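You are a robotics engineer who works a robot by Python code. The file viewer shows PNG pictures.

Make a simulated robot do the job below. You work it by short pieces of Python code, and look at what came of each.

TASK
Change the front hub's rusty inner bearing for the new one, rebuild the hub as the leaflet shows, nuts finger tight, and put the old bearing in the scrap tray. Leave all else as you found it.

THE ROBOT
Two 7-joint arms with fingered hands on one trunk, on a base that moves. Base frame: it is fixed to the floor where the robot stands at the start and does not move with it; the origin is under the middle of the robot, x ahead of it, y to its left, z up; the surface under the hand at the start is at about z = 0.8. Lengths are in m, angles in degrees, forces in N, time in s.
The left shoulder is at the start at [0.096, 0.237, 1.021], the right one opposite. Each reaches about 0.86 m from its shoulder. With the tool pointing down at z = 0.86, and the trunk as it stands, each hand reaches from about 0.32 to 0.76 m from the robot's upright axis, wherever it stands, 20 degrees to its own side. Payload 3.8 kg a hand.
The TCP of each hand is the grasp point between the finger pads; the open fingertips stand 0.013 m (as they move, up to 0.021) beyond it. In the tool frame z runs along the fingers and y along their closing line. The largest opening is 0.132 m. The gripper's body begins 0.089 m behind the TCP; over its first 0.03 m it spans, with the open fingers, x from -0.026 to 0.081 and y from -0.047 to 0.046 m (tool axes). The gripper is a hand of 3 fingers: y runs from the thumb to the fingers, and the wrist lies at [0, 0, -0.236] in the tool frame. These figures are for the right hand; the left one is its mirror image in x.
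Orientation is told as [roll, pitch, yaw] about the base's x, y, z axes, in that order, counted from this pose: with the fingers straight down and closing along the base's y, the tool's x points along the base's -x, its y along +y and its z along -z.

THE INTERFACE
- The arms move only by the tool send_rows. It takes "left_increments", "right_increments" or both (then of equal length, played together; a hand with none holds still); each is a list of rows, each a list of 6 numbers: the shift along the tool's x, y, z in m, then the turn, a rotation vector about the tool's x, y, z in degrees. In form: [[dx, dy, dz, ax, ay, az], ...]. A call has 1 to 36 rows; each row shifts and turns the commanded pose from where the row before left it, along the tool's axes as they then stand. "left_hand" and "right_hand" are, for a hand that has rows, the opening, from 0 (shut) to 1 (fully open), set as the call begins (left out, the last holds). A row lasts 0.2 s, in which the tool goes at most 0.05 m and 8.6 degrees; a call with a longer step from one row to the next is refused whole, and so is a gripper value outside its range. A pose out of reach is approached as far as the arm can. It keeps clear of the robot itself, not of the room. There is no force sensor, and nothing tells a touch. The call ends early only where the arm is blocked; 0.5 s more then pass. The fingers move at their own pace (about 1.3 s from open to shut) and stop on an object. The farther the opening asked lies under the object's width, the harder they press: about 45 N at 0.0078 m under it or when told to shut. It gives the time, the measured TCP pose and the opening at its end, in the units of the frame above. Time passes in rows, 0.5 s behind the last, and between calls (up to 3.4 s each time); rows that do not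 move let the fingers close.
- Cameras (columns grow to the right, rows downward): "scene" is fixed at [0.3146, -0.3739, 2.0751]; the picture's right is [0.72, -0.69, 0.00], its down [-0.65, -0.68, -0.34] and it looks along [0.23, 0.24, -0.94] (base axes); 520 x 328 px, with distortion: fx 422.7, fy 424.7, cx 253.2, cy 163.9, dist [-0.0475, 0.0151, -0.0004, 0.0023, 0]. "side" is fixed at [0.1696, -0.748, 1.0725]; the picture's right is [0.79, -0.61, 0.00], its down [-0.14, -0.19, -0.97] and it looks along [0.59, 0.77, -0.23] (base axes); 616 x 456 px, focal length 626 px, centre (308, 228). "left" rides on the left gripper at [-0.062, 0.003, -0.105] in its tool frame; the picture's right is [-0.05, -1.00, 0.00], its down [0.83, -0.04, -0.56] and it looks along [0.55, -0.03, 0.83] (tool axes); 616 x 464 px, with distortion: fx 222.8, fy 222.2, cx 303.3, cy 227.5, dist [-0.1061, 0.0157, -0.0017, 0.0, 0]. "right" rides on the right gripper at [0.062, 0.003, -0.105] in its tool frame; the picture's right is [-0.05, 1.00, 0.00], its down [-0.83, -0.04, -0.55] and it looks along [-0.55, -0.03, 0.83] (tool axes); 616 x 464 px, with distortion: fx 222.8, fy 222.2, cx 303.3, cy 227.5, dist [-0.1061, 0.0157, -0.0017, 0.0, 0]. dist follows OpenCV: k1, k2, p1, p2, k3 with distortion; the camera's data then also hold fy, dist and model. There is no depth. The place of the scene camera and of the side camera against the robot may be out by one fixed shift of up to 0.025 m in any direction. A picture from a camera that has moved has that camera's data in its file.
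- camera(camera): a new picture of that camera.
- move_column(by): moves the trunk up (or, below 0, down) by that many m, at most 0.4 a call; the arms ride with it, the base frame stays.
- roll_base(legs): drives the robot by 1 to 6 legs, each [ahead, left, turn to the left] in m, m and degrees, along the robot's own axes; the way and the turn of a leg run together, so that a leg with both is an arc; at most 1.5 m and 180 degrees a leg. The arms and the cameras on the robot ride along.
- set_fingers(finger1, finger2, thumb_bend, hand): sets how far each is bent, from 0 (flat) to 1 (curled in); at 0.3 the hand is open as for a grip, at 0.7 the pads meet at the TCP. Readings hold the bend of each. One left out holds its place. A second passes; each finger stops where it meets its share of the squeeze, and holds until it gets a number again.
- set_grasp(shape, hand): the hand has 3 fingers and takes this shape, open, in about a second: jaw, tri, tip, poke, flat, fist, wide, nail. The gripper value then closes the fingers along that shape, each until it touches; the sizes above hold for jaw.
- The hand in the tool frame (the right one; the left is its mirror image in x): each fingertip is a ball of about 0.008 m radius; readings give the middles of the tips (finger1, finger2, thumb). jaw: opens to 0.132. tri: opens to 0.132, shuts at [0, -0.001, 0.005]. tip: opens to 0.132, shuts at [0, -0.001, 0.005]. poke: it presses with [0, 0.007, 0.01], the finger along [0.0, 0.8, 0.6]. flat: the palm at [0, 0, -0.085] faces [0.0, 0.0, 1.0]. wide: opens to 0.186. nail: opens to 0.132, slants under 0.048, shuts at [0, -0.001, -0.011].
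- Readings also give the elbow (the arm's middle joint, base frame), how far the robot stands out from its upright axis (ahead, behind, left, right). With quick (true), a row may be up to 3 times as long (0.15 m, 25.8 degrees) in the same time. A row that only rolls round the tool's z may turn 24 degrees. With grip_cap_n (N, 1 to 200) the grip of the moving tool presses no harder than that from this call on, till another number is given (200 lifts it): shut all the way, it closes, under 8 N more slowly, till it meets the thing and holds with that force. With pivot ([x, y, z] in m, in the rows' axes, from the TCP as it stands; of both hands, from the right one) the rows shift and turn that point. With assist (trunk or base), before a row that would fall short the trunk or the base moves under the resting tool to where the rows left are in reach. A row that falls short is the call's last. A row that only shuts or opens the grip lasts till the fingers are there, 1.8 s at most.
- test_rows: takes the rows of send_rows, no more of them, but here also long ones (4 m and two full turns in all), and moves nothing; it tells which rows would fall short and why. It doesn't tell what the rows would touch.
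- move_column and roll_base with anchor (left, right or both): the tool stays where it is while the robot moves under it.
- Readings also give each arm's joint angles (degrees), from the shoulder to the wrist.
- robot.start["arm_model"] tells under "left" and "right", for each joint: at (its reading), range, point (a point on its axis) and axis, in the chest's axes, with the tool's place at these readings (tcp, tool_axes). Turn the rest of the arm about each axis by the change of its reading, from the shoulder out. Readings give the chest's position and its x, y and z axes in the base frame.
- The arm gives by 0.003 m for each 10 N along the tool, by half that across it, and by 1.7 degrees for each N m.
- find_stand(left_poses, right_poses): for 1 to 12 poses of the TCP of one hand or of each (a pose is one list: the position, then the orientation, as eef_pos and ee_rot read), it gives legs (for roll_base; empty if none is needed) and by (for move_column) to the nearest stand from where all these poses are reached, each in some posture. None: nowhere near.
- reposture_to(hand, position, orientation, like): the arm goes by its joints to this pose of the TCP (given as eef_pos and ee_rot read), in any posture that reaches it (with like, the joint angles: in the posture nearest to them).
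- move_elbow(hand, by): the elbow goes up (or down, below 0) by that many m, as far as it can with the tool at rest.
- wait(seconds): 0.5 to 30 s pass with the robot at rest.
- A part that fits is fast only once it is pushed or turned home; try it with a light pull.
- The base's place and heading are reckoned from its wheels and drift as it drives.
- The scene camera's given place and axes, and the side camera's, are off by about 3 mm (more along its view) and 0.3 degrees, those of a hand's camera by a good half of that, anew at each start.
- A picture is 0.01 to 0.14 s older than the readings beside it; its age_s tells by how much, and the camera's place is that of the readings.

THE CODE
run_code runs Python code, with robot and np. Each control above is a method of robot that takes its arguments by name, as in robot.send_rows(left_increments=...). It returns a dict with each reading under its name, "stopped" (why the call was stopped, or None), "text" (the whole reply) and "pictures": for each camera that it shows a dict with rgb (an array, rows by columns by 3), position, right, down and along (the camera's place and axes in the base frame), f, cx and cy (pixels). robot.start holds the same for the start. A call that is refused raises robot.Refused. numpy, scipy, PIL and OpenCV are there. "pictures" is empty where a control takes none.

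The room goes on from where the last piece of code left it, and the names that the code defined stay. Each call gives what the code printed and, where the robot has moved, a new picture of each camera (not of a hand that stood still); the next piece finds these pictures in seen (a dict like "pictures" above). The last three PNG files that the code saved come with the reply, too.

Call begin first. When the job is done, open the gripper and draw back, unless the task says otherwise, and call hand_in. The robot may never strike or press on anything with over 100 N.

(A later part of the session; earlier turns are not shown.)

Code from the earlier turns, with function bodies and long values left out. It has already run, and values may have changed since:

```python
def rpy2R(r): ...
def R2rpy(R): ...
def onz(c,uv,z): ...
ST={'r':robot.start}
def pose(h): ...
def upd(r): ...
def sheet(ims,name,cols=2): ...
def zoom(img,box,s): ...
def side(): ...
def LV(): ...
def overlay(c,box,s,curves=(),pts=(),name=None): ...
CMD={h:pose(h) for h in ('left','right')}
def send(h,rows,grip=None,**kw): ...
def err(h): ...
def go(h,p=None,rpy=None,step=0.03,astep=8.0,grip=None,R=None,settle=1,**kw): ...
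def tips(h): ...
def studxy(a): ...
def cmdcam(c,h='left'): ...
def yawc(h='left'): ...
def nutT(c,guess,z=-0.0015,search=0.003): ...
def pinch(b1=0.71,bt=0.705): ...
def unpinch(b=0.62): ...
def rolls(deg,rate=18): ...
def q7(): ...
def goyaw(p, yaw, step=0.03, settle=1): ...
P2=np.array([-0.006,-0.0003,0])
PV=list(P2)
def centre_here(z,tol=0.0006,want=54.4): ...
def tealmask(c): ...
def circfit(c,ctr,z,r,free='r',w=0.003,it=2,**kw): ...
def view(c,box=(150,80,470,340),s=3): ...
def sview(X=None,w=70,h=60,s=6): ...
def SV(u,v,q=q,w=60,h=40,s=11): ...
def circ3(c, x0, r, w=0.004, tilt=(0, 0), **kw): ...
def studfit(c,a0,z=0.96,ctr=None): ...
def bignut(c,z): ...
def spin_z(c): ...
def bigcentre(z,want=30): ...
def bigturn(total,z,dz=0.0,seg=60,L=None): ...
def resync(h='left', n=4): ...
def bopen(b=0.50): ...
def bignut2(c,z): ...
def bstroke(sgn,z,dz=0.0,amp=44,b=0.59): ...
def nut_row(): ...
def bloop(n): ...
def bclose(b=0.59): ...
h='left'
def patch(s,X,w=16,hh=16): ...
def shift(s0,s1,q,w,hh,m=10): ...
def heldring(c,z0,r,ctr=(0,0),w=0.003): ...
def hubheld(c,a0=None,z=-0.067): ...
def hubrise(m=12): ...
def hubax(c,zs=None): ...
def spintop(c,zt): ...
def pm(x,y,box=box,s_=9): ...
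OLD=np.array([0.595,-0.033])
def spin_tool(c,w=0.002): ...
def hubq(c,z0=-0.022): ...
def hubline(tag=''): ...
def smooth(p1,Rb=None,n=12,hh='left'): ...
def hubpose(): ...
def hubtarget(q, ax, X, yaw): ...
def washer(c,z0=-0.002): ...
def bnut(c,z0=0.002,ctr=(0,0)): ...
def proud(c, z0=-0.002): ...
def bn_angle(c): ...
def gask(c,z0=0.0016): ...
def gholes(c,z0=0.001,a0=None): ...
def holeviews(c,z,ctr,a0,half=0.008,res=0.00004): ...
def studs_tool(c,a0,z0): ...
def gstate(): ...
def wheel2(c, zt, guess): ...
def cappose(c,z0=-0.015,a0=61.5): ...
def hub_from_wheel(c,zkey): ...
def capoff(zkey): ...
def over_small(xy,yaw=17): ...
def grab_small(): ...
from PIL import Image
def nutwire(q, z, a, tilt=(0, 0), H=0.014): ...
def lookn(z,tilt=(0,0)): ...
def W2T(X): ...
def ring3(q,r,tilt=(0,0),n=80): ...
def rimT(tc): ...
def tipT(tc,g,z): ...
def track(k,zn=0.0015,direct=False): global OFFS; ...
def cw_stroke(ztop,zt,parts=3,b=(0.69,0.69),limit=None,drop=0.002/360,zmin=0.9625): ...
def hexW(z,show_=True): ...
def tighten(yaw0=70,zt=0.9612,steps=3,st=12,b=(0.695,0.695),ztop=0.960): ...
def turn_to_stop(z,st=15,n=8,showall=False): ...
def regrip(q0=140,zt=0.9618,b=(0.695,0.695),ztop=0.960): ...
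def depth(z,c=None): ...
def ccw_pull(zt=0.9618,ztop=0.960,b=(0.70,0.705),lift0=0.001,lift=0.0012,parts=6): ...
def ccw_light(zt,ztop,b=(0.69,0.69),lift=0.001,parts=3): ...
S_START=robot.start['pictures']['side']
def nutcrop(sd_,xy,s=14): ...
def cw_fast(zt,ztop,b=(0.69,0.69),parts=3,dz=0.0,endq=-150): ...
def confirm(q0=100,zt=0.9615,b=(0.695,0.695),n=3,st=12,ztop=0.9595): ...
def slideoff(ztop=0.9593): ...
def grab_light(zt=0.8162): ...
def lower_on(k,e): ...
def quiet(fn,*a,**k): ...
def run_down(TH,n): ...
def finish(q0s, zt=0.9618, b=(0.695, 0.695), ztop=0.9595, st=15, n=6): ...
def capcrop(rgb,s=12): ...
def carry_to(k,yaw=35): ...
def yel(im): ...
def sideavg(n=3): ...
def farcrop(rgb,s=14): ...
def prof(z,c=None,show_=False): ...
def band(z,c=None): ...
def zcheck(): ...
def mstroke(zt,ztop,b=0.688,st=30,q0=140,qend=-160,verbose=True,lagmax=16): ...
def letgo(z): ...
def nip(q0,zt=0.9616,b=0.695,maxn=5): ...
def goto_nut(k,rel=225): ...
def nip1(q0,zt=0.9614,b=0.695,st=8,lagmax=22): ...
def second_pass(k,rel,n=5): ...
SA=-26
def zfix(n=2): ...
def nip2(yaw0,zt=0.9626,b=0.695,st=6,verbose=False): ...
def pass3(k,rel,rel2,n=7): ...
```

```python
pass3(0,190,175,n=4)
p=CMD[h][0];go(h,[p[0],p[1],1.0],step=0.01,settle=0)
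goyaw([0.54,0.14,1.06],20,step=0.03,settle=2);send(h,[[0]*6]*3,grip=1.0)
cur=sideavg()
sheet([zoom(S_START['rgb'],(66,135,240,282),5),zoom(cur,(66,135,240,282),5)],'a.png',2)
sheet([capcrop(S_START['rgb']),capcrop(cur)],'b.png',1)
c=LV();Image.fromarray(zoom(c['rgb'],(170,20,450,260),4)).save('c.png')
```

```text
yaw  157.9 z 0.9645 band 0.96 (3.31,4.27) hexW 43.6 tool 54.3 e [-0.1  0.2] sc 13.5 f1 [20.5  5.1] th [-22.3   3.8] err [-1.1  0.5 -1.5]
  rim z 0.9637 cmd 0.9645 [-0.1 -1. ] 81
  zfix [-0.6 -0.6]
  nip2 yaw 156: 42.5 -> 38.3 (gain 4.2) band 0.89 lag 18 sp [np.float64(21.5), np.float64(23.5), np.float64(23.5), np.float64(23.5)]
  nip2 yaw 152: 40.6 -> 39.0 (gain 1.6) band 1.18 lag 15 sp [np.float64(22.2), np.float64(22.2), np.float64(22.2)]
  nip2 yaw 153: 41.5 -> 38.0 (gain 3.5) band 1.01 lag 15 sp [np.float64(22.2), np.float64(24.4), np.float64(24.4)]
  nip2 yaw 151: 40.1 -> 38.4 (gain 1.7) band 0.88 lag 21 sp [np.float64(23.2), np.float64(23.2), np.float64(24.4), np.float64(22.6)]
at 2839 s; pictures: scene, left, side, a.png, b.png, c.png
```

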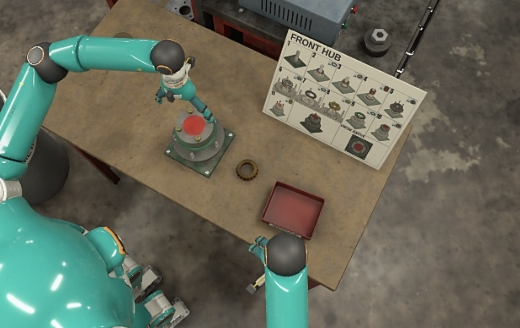

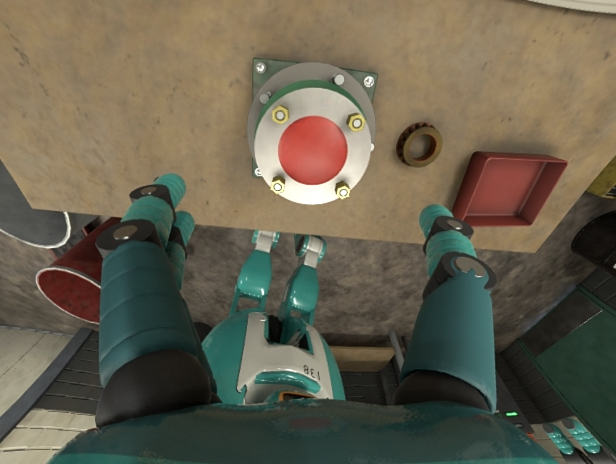

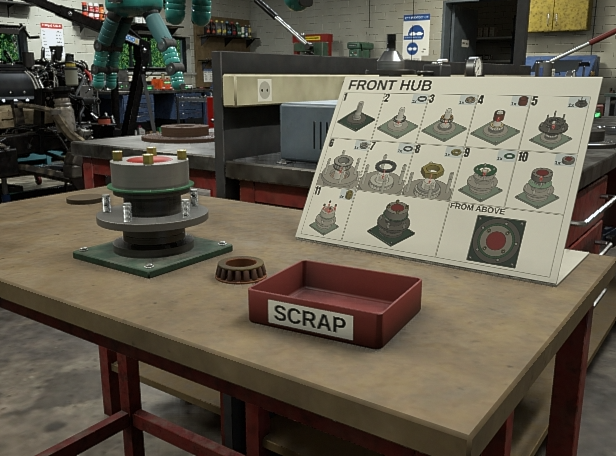

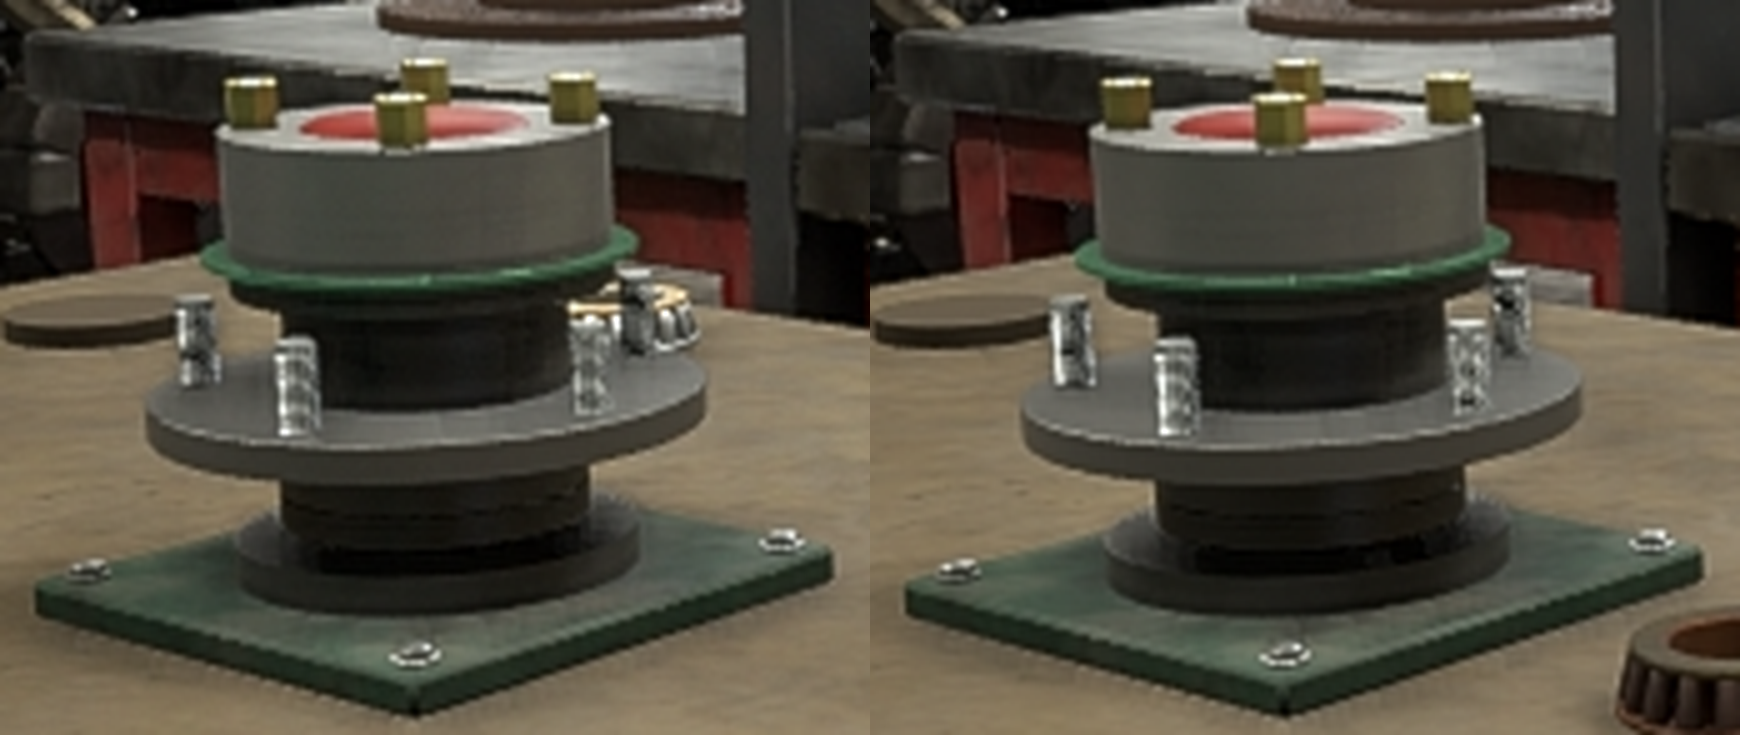

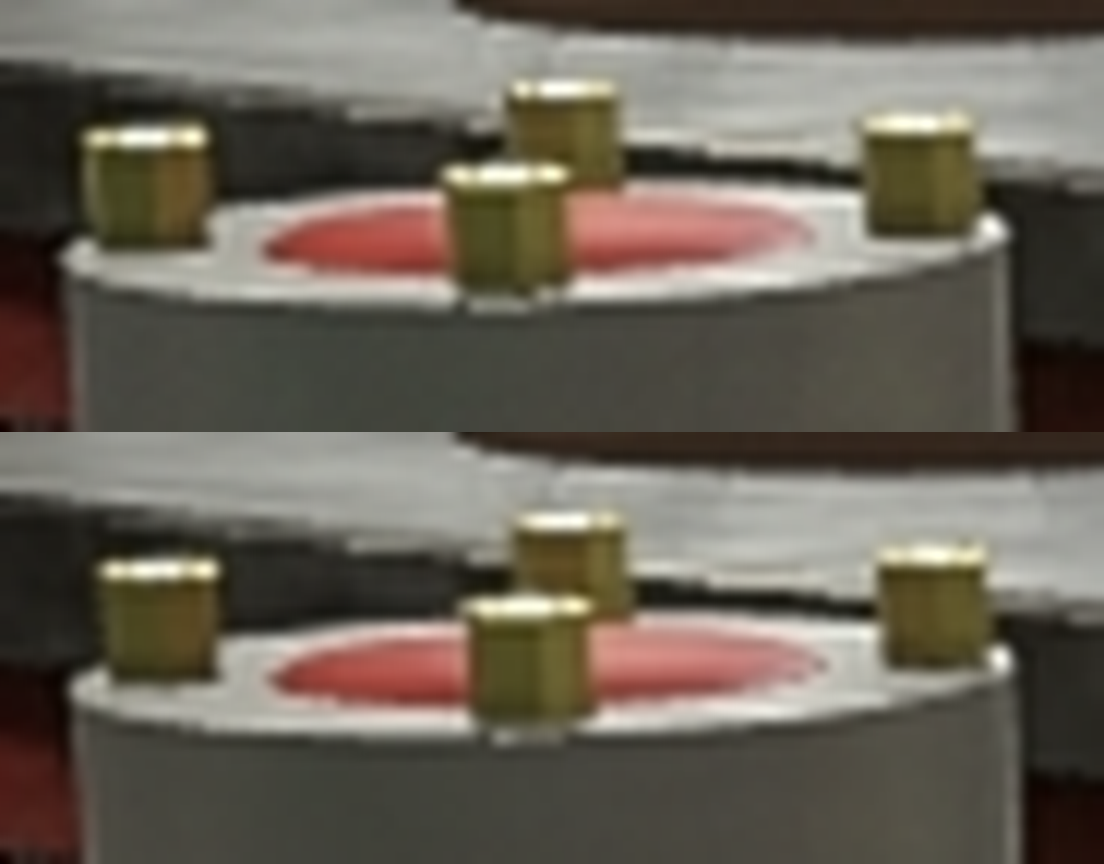

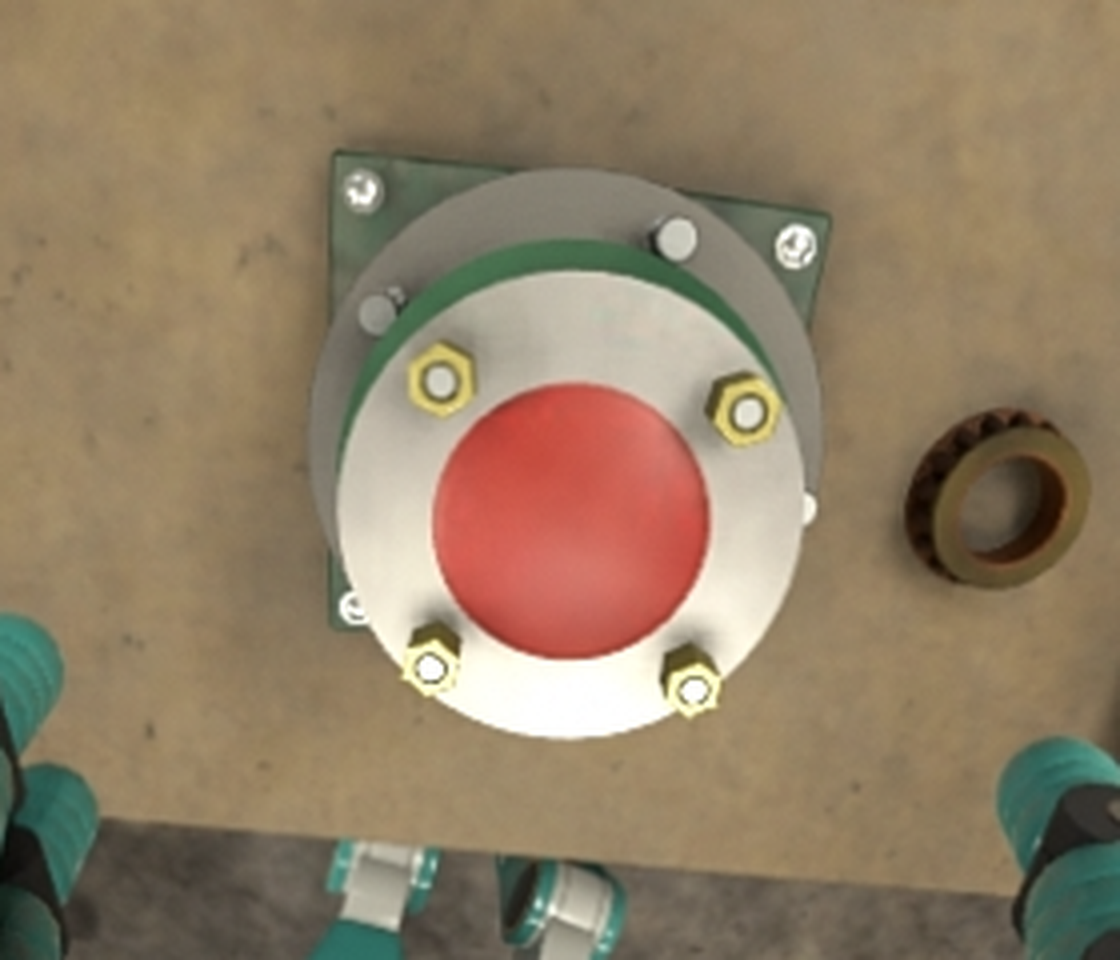

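```python
cc=cmdcam(c) if 'cmdcam' in globals() else c
r=circfit(cc,OLD,0.8205,0.0313,free='r',w=0.004);print('old',r[0],r[1:])
print('tray rim corners',[onz(cc,np.array([uv],float),0.838).round(3) for uv in ((473,152),(567,160),(530,226),(451,225))])
go(h,[0.44,0.33,1.12],[0,0,0],step=0.03,settle=1)
CMD['right']=pose('right');print(CMD['right'][0],R2rpy(CMD['right'][1]))
```

```text
old [ 0.5949 -0.0359  0.8205  0.0314] (71,)
tray rim corners [array([[ 0.625, -0.104,  0.838]]), array([[ 0.693, -0.274,  0.838]]), array([[ 0.573, -0.331,  0.838]]), array([[ 0.507, -0.167,  0.838]])]
[ 0.4201 -0.3292  1.1191] [0.1 0.  0. ]
at 2841 s; pictures: scene, left, side
```

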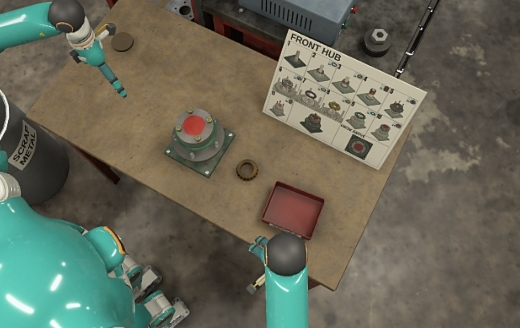

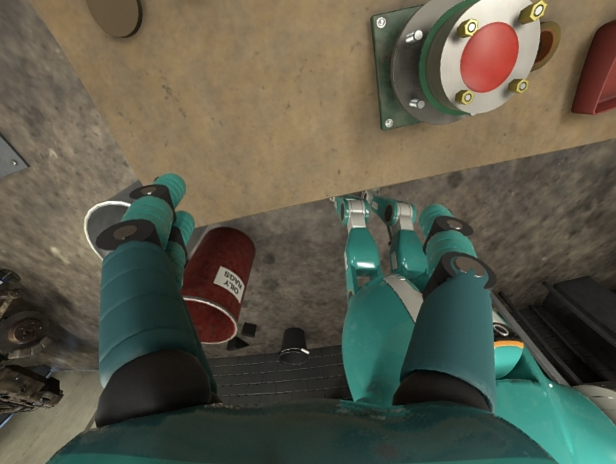

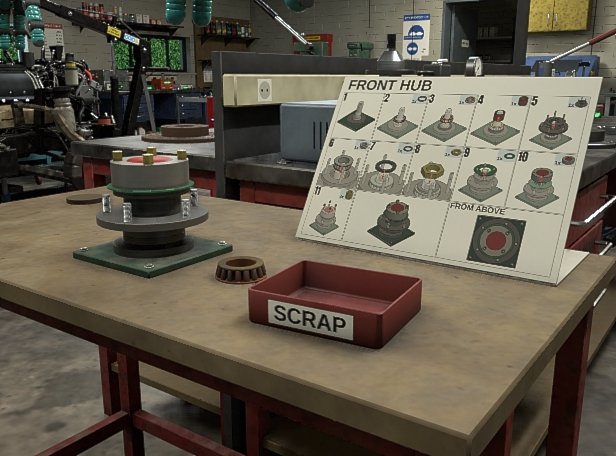

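```python
OLD=np.array([0.5949,-0.0359])
go('right',[0.55,-0.12,1.05],[0,0,50],step=0.03,settle=0,grip=0.7,grip_cap_n=18)
go('right',[*OLD,0.99],[0,0,108],step=0.025,settle=1)
print(pose('right')[0],R2rpy(pose('right')[1]),ST['r']['right_joint angles'],ST['fail'])
cr=robot.camera(camera='right')['pictures']['right']
r=circfit(cr,OLD,0.8205,0.0313,free='r',w=0.005);print(r)
overlay(cr,(150,60,470,330),3,[ring3(r[0],r[0][3])],[np.r_[OLD,0.8205]],'a.png')
```

```text
[ 0.5937 -0.0357  0.9899] [  0.2  -0.2 108. ] [108.0, 29.0, -68.4, 55.1, 90.6, -97.2, -148.8] False
(array([ 0.5976, -0.0365,  0.8205,  0.0331]), 57)
at 2846 s; pictures: scene, right, side, a.png
```

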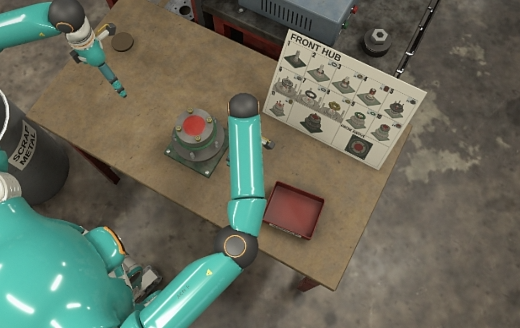

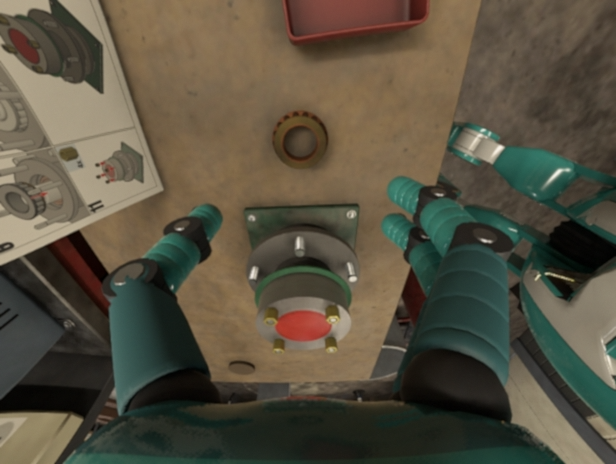

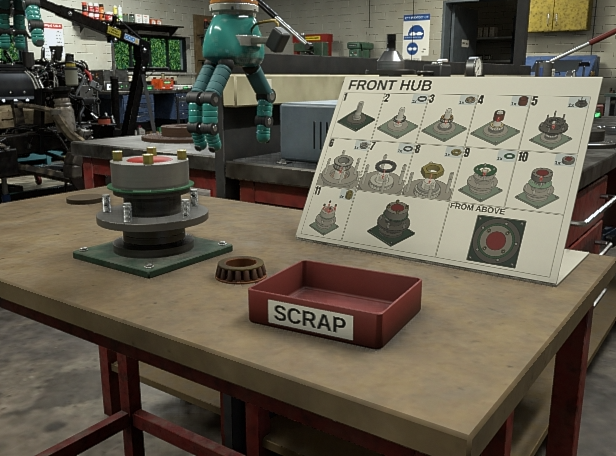

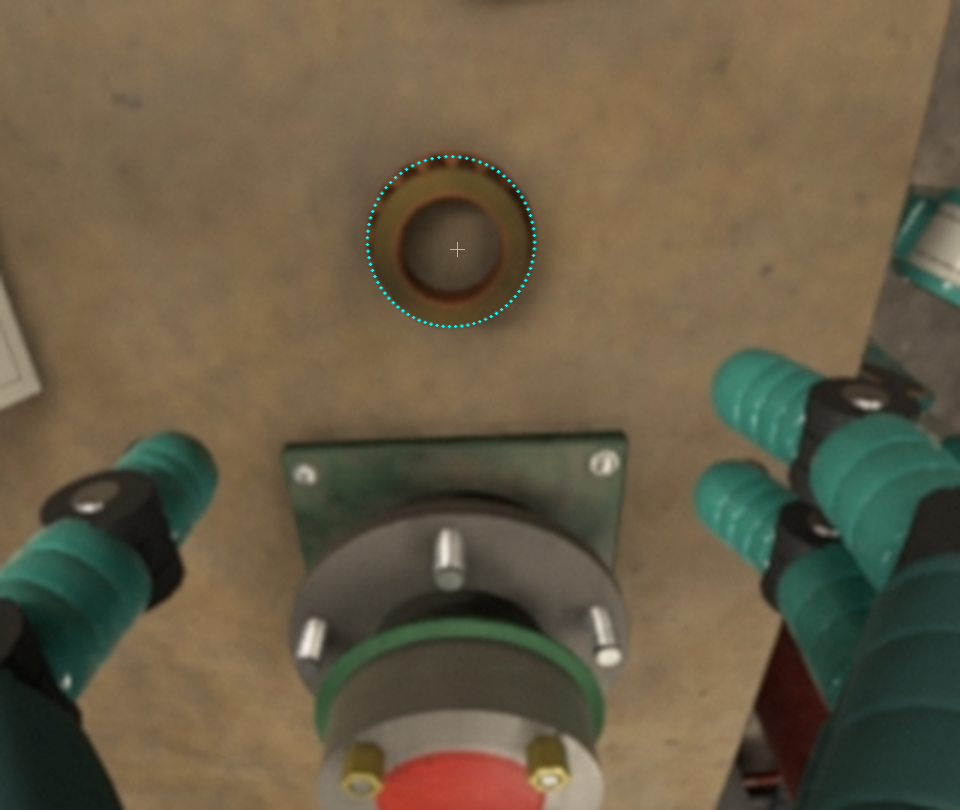

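```python
go('right',[0.596,-0.0352,0.86],step=0.025,settle=2)
cr=robot.camera(camera='right')['pictures']['right']
r=circfit(cr,[0.596,-0.0352],0.8205,0.0313,free='',w=0.003);print(r,err('right'))
i1=overlay(cr,(150,60,470,330),2,[ring3(r[0],0.0313)],[])
d=r[0][:2]-pose('right')[0][:2];print(d)
if np.abs(d).max()<0.005:
    p=CMD['right'][0];go('right',[p[0]+d[0],p[1]+d[1],0.8175],step=0.01,settle=2)
cr=robot.camera(camera='right')['pictures']['right'];print(err('right'),tips('right'))
sheet([i1,view(cr,(150,60,470,330),2),sview(np.r_[OLD,0.83],64,54,5)],'a.png',3)
```

```text
(array([ 0.5952, -0.0336,  0.8205,  0.0313]), 86) (array([-1.9, -0.8, -1.3]), array([ 0.1,  0.3, -0.1]))
[0.0011 0.0024]
(array([-1.2,  1.1, -0.8]), array([ 0.1,  0.3, -0.1])) [[ 0.0124  0.0538  0.0051]
 [-0.0121  0.0543  0.0045]
 [-0.0002 -0.0551  0.0038]]
at 2849 s; pictures: scene, right, side, a.png
```

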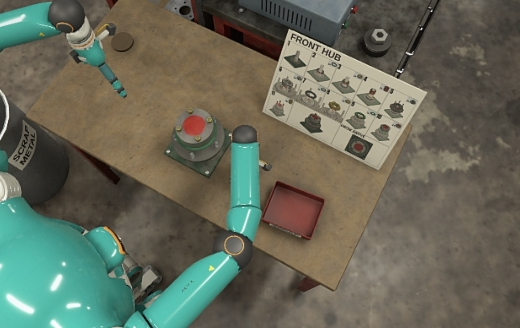

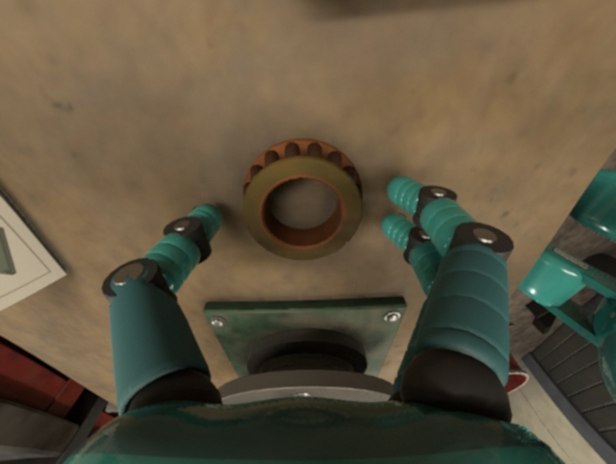

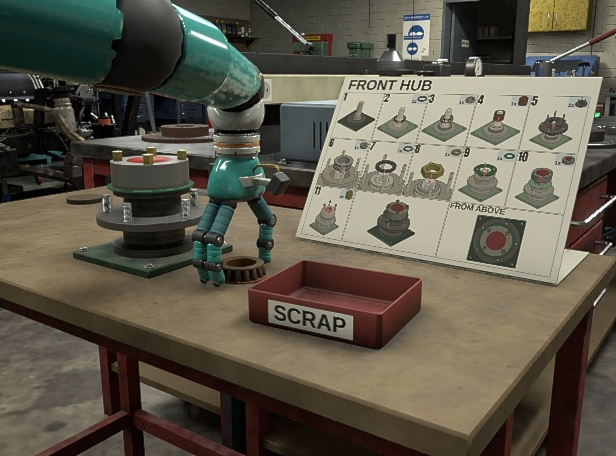

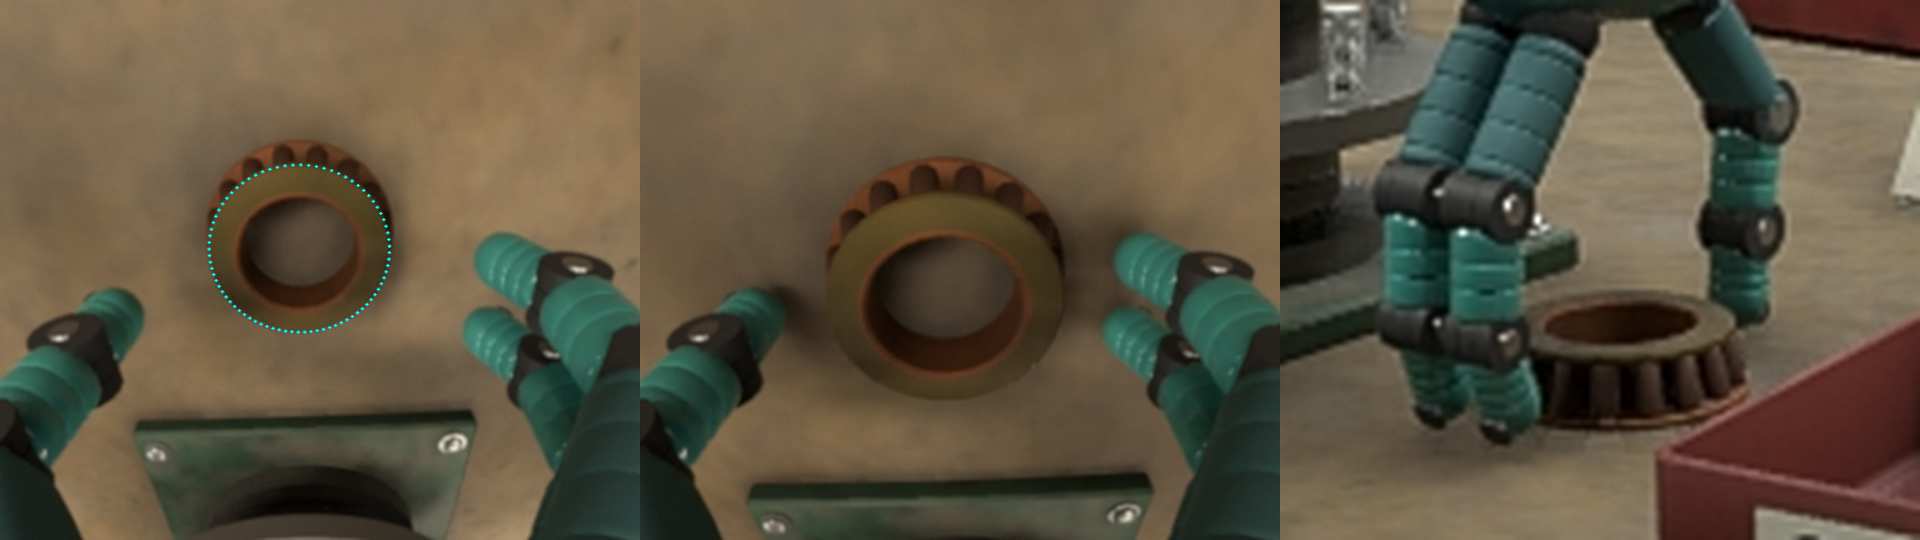

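```python
send('right',[[0]*6]*7,grip=0.38,grip_cap_n=18);print(ST['r']['right_grip_width'],tips('right'))
p=CMD['right'][0];smooth([p[0],p[1],0.84],n=6,hh='right');send('right',[[0]*6]*2);print(ST['r']['right_grip_width'],tips('right'),err('right'))
cr=robot.camera(camera='right')['pictures']['right']
sheet([view(cr,(150,60,470,330),2),sview(np.r_[OLD,0.835],64,54,5)],'a.png',2)
```

```text
0.0576 [[ 0.012   0.0359  0.005 ]
 [-0.0123  0.0349  0.0048]
 [ 0.0005 -0.0397  0.0032]]
0.0564 [[ 0.012   0.0359  0.005 ]
 [-0.0119  0.0342  0.0049]
 [ 0.0005 -0.0397  0.0032]] (array([-1.5,  1.1, -0.2]), array([ 0.1,  0.3, -0.1]))
at 2853 s; pictures: scene, right, side, a.png
```

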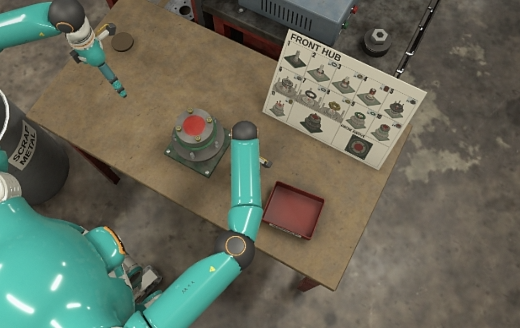

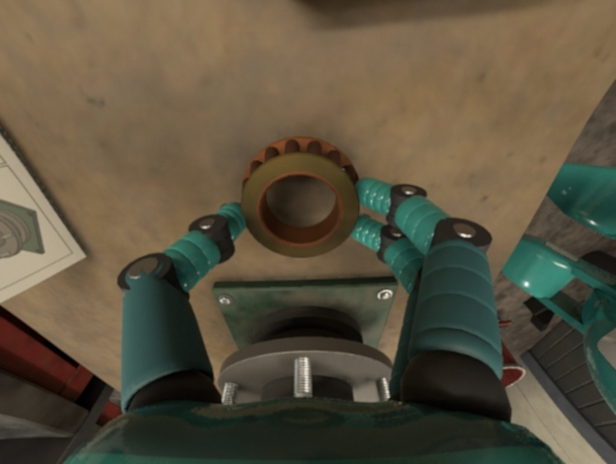

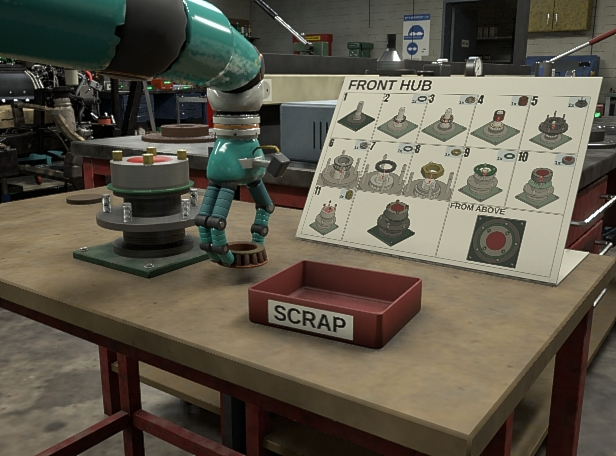

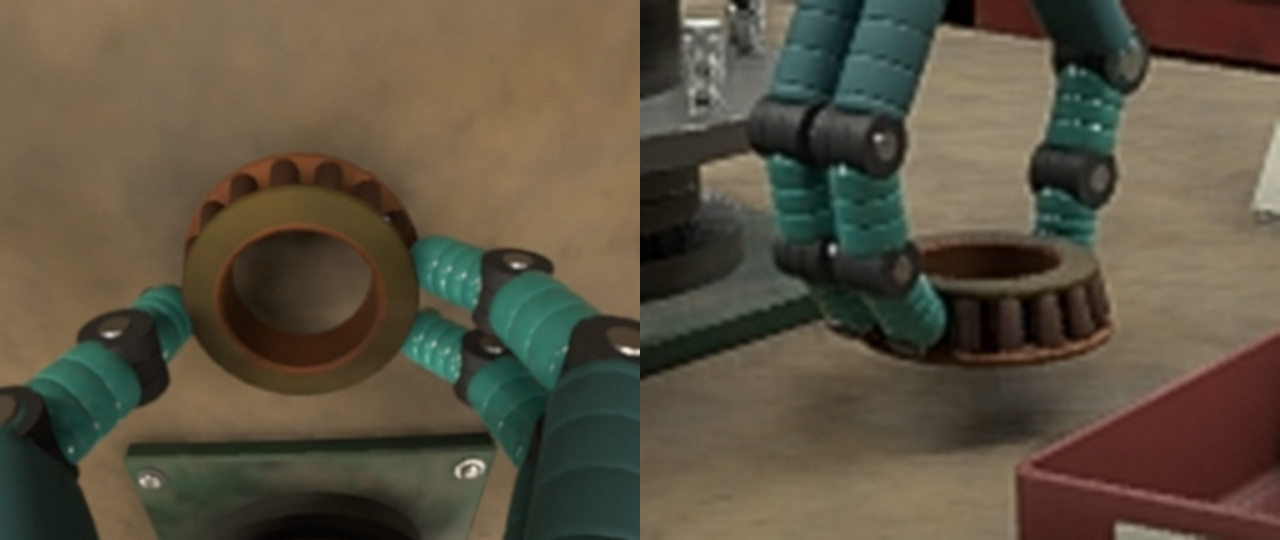

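```python
p=CMD['right'][0];smooth([p[0],p[1],0.888],n=7,hh='right')
smooth([0.600,-0.219,0.888],rpy2R([0,0,22]),n=24,hh='right');send('right',[[0]*6]*2)
print(ST['r']['right_grip_width'],err('right'),ST['fail'])
cr=robot.camera(camera='right')['pictures']['right'];sdv=side()
TC=np.array([[0.625,-0.104,0.838],[0.693,-0.274,0.838],[0.573,-0.331,0.838],[0.507,-0.167,0.838]])
overlay(cr,(60,20,560,380),2,[],list(TC)+[np.array([0.6,-0.219,0.803])],'a.png')
overlay(sdv,(230,180,440,360),5,[],list(TC)+[np.array([0.6,-0.219,0.803])],'b.png')
```

```text
0.0565 (array([-0.7, -0.1, -0.3]), array([-0.2, -0.1,  0.2])) False
at 2861 s; pictures: scene, right, side, a.png, b.png
```

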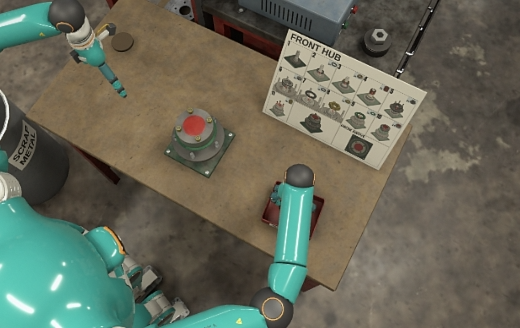

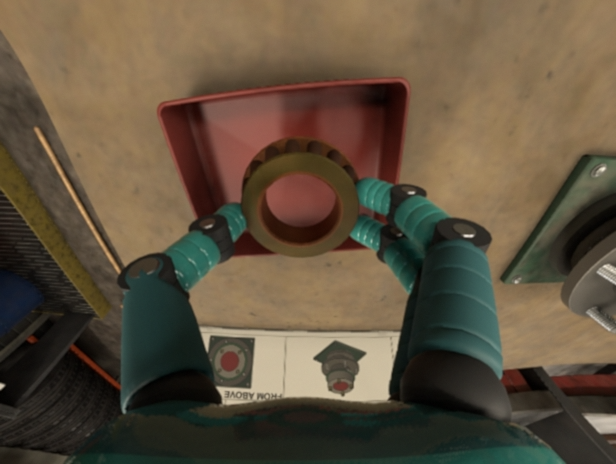

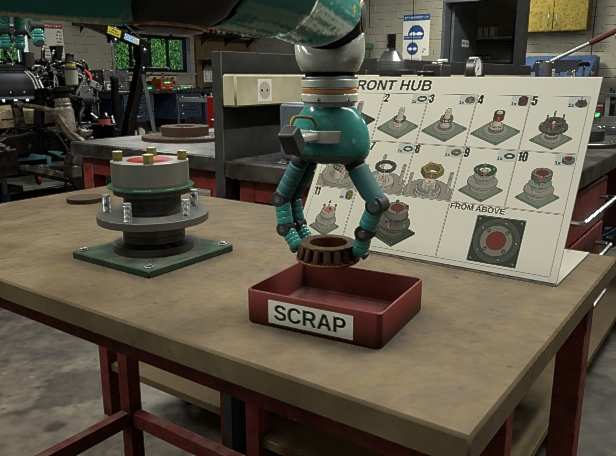

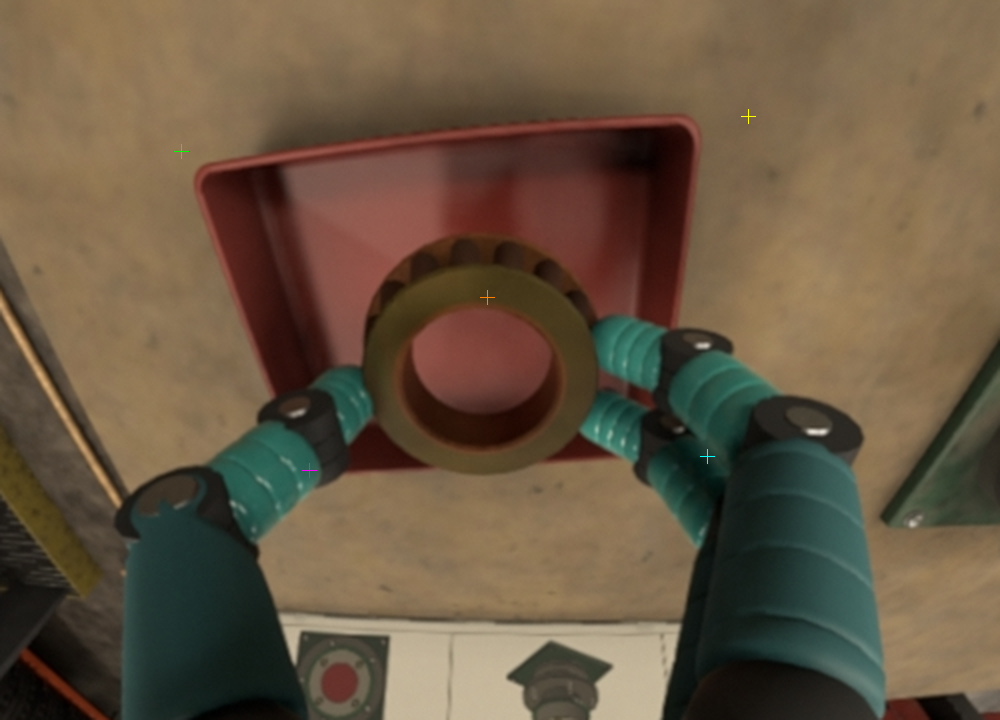

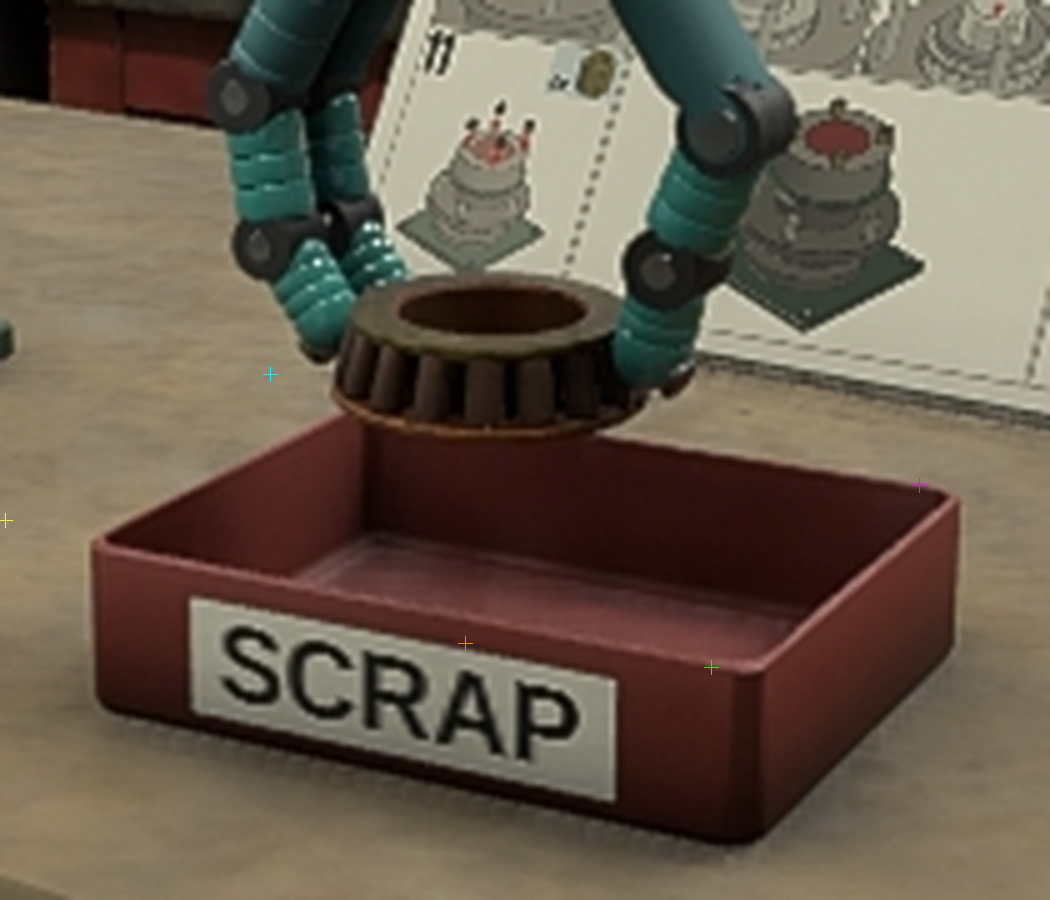

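```python
for z in (0.832,0.838):
    A_=[onz(cr,np.array([uv],float),z)[0] for uv in ((158,103),(410,78),(240,255),(368,249))];print(z,np.round(A_,3))
    B_=[onz(sdv,np.array([uv],float),z)[0] for uv in ((248,288),(381,315),(422,279))];print('  side',np.round(B_,3))
a,b,f1,f2=[onz(cr,np.array([uv],float),0.836)[0][:2] for uv in ((158,103),(410,78),(240,255),(368,249))]
u=(b-a)/np.linalg.norm(b-a);n_=np.array([u[1],-u[0]]);wid=((f1+f2)/2-a)@n_
TRAY=(a+b)/2+n_*wid/2;print(TRAY,np.linalg.norm(b-a),wid,np.degrees(np.arctan2(u[1],u[0]))-90)
```

```text
0.832 [[ 0.578 -0.329  0.832]
 [ 0.512 -0.179  0.832]
 [ 0.69  -0.251  0.832]
 [ 0.643 -0.14   0.832]]
  side [[ 0.524 -0.177  0.832]
 [ 0.587 -0.329  0.832]
 [ 0.709 -0.274  0.832]]
0.838 [[ 0.576 -0.326  0.838]
 [ 0.513 -0.181  0.838]
 [ 0.685 -0.251  0.838]
 [ 0.64  -0.143  0.838]]
  side [[ 0.515 -0.192  0.838]
 [ 0.577 -0.34   0.838]
 [ 0.695 -0.286  0.838]]
[ 0.6051 -0.2271] 0.16021407146144898 0.13179798401369497 23.671969260838594
at 2861 s; pictures: none, as the robot has not moved
```

```python
smooth([0.606,-0.228,0.875],rpy2R([0,0,23.5]),n=5,hh='right')
smooth([0.606,-0.228,0.826],n=8,hh='right');send('right',[[0]*6]*2);print(err('right'),ST['r']['right_grip_width'])
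cr=robot.camera(camera='right')['pictures']['right'];r0=circfit(cr,[0.606,-0.228],0.8295,0.0313,free='',w=0.004);print(r0)
i1=view(cr,(150,80,470,330),2)
go('right',[0.606,-0.228,0.8215],step=0.0015,settle=2);print(err('right'),ST['r']['right_grip_width'],tips('right'))
cr=robot.camera(camera='right')['pictures']['right']
sheet([i1,view(cr,(150,80,470,330),2)],'a.png',2)
```

```text
(array([-1.1,  0.5, -0.2]), array([-0.1, -0.1, -0. ])) 0.0565
(array([ 0.6049, -0.2249,  0.8295,  0.0313]), 24)
(array([-1.3, -0.1,  1.3]), array([-0.3, -0.3, -0.1])) 0.0563 [[ 0.012   0.0359  0.005 ]
 [-0.0119  0.0342  0.0049]
 [ 0.0005 -0.0397  0.0032]]
at 2866 s; pictures: scene, right, side, a.png
```

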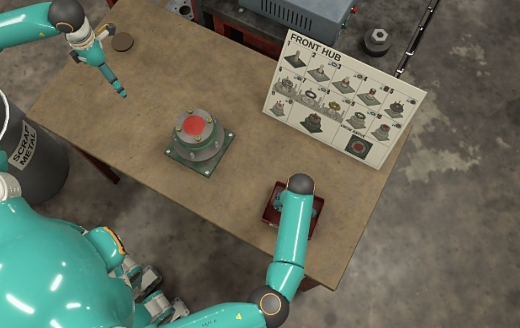

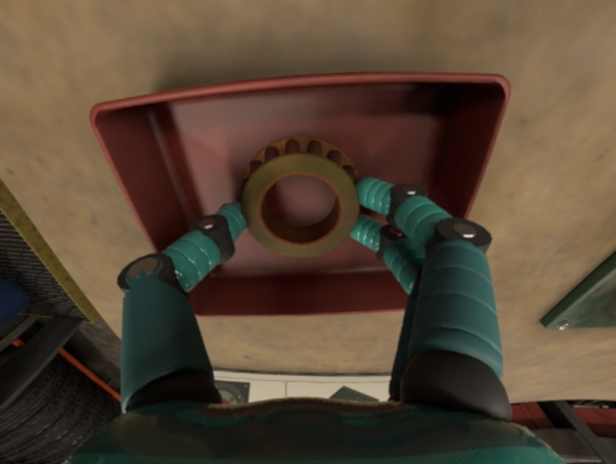

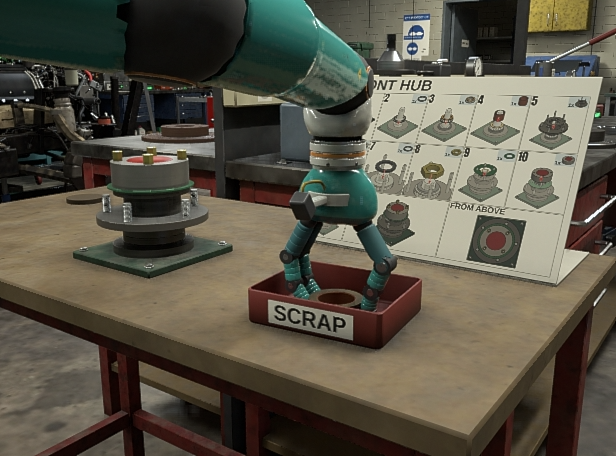

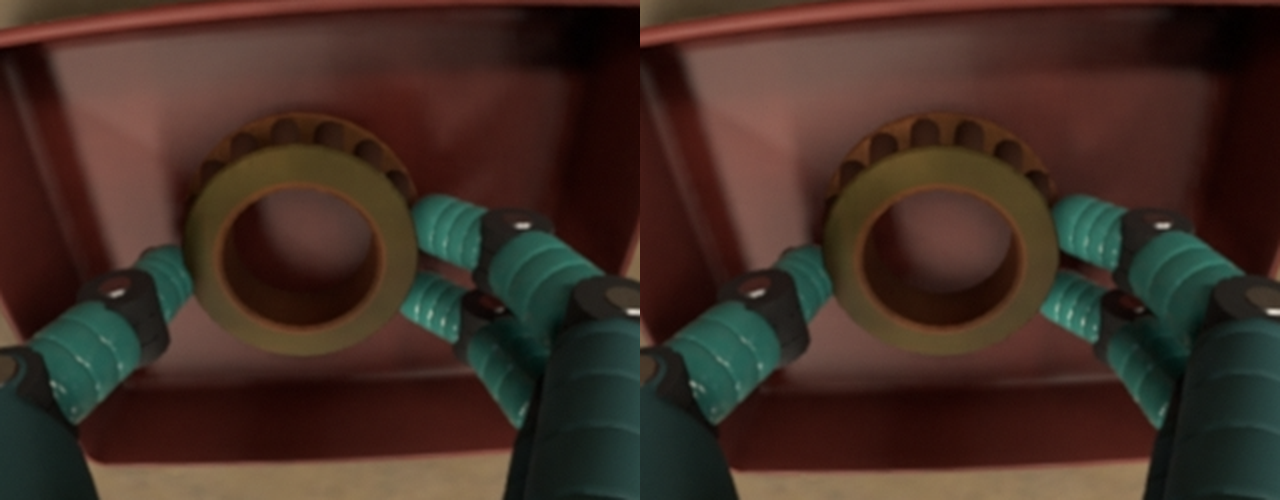

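```python
go('right',[0.606,-0.228,0.8203],step=0.0015,settle=1);print(err('right'))
send('right',[[0]*6]*5,grip=0.62);print(ST['r']['right_grip_width'])
go('right',[0.606,-0.228,0.90],step=0.012,settle=0)
go('right',[0.59,-0.24,1.0],step=0.03,settle=1)
cr=robot.camera(camera='right')['pictures']['right']
go('right',[0.43,-0.33,1.12],[0,0,0],step=0.03,settle=2,grip=1.0,grip_cap_n=200)
upd(robot.wait(seconds=2))
sc_=robot.camera(camera='scene')['pictures']['scene']
sheet([zoom(robot.start['pictures']['scene']['rgb'],(20,0,440,320),2.2),zoom(sc_['rgb'],(20,0,440,320),2.2)],'a.png',2)
sheet([zoom(S_START['rgb'],(0,60,616,400),1.5),zoom(side()['rgb'],(0,60,616,400),1.5)],'b.png',2)
Image.fromarray(view(cr,(130,20,490,290),2.5)).save('c.png')
print(ST['r']['text'],ST['fail'])
```

```text
(array([-1.2,  0. ,  2.5]), array([-0.3, -0.3, -0.1]))
0.0807
time_s: 2875.3
left_eef_pos: [0.4379, 0.3296, 1.12]
left_ee_rot: [0.0, -0.4, 0.4]
left_grip_width: 0.1308
left_shape: jaw
left_bend: [0.3, 0.3, 0.3]
left_fingertips: [[-0.0123, 0.0736, 0.0046], [0.0118, 0.0735, 0.0051], [-0.001, -0.0749, 0.0043]]
left_joint angles: [109.3, 88.4, -65.2, 102.1, -69.1, 106.1, -46.8]
left_elbow: [0.2119, 0.5046, 1.2615]
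right_eef_pos: [0.428, -0.3287, 1.1187]
right_ee_rot: [0.1, 0.0, 0.2]
right_grip_width: 0.1317
right_shape: jaw
right_bend: [0.3, 0.3, 0.3]
right_fingertips: [[0.0123, 0.0744, 0.0051], [-0.0117, 0.0738, 0.0058], [0.0001, -0.0754, 0.0044]]
right_joint angles: [103.5, 88.4, -57.3, 103.8, 110.6, -108.5, -45.5]
right_elbow: [0.209, -0.5041, 1.2491]
trunk travel left (down, up): [-0.444, 0.037]
robot x, y, heading: [-0.001, -0.001, 0.1]
stands out: [0.524, 0.28, 0.572, 0.575]
chest position: [0.0128, 0.0011, 1.1488]
chest axes: [[0.9586, 0.0, -0.2847], [0.0, 1.0, 0.0], [0.2847, 0.0, 0.9586]] False
at 2875 s; pictures: scene, right, side, a.png, b.png, c.png
```

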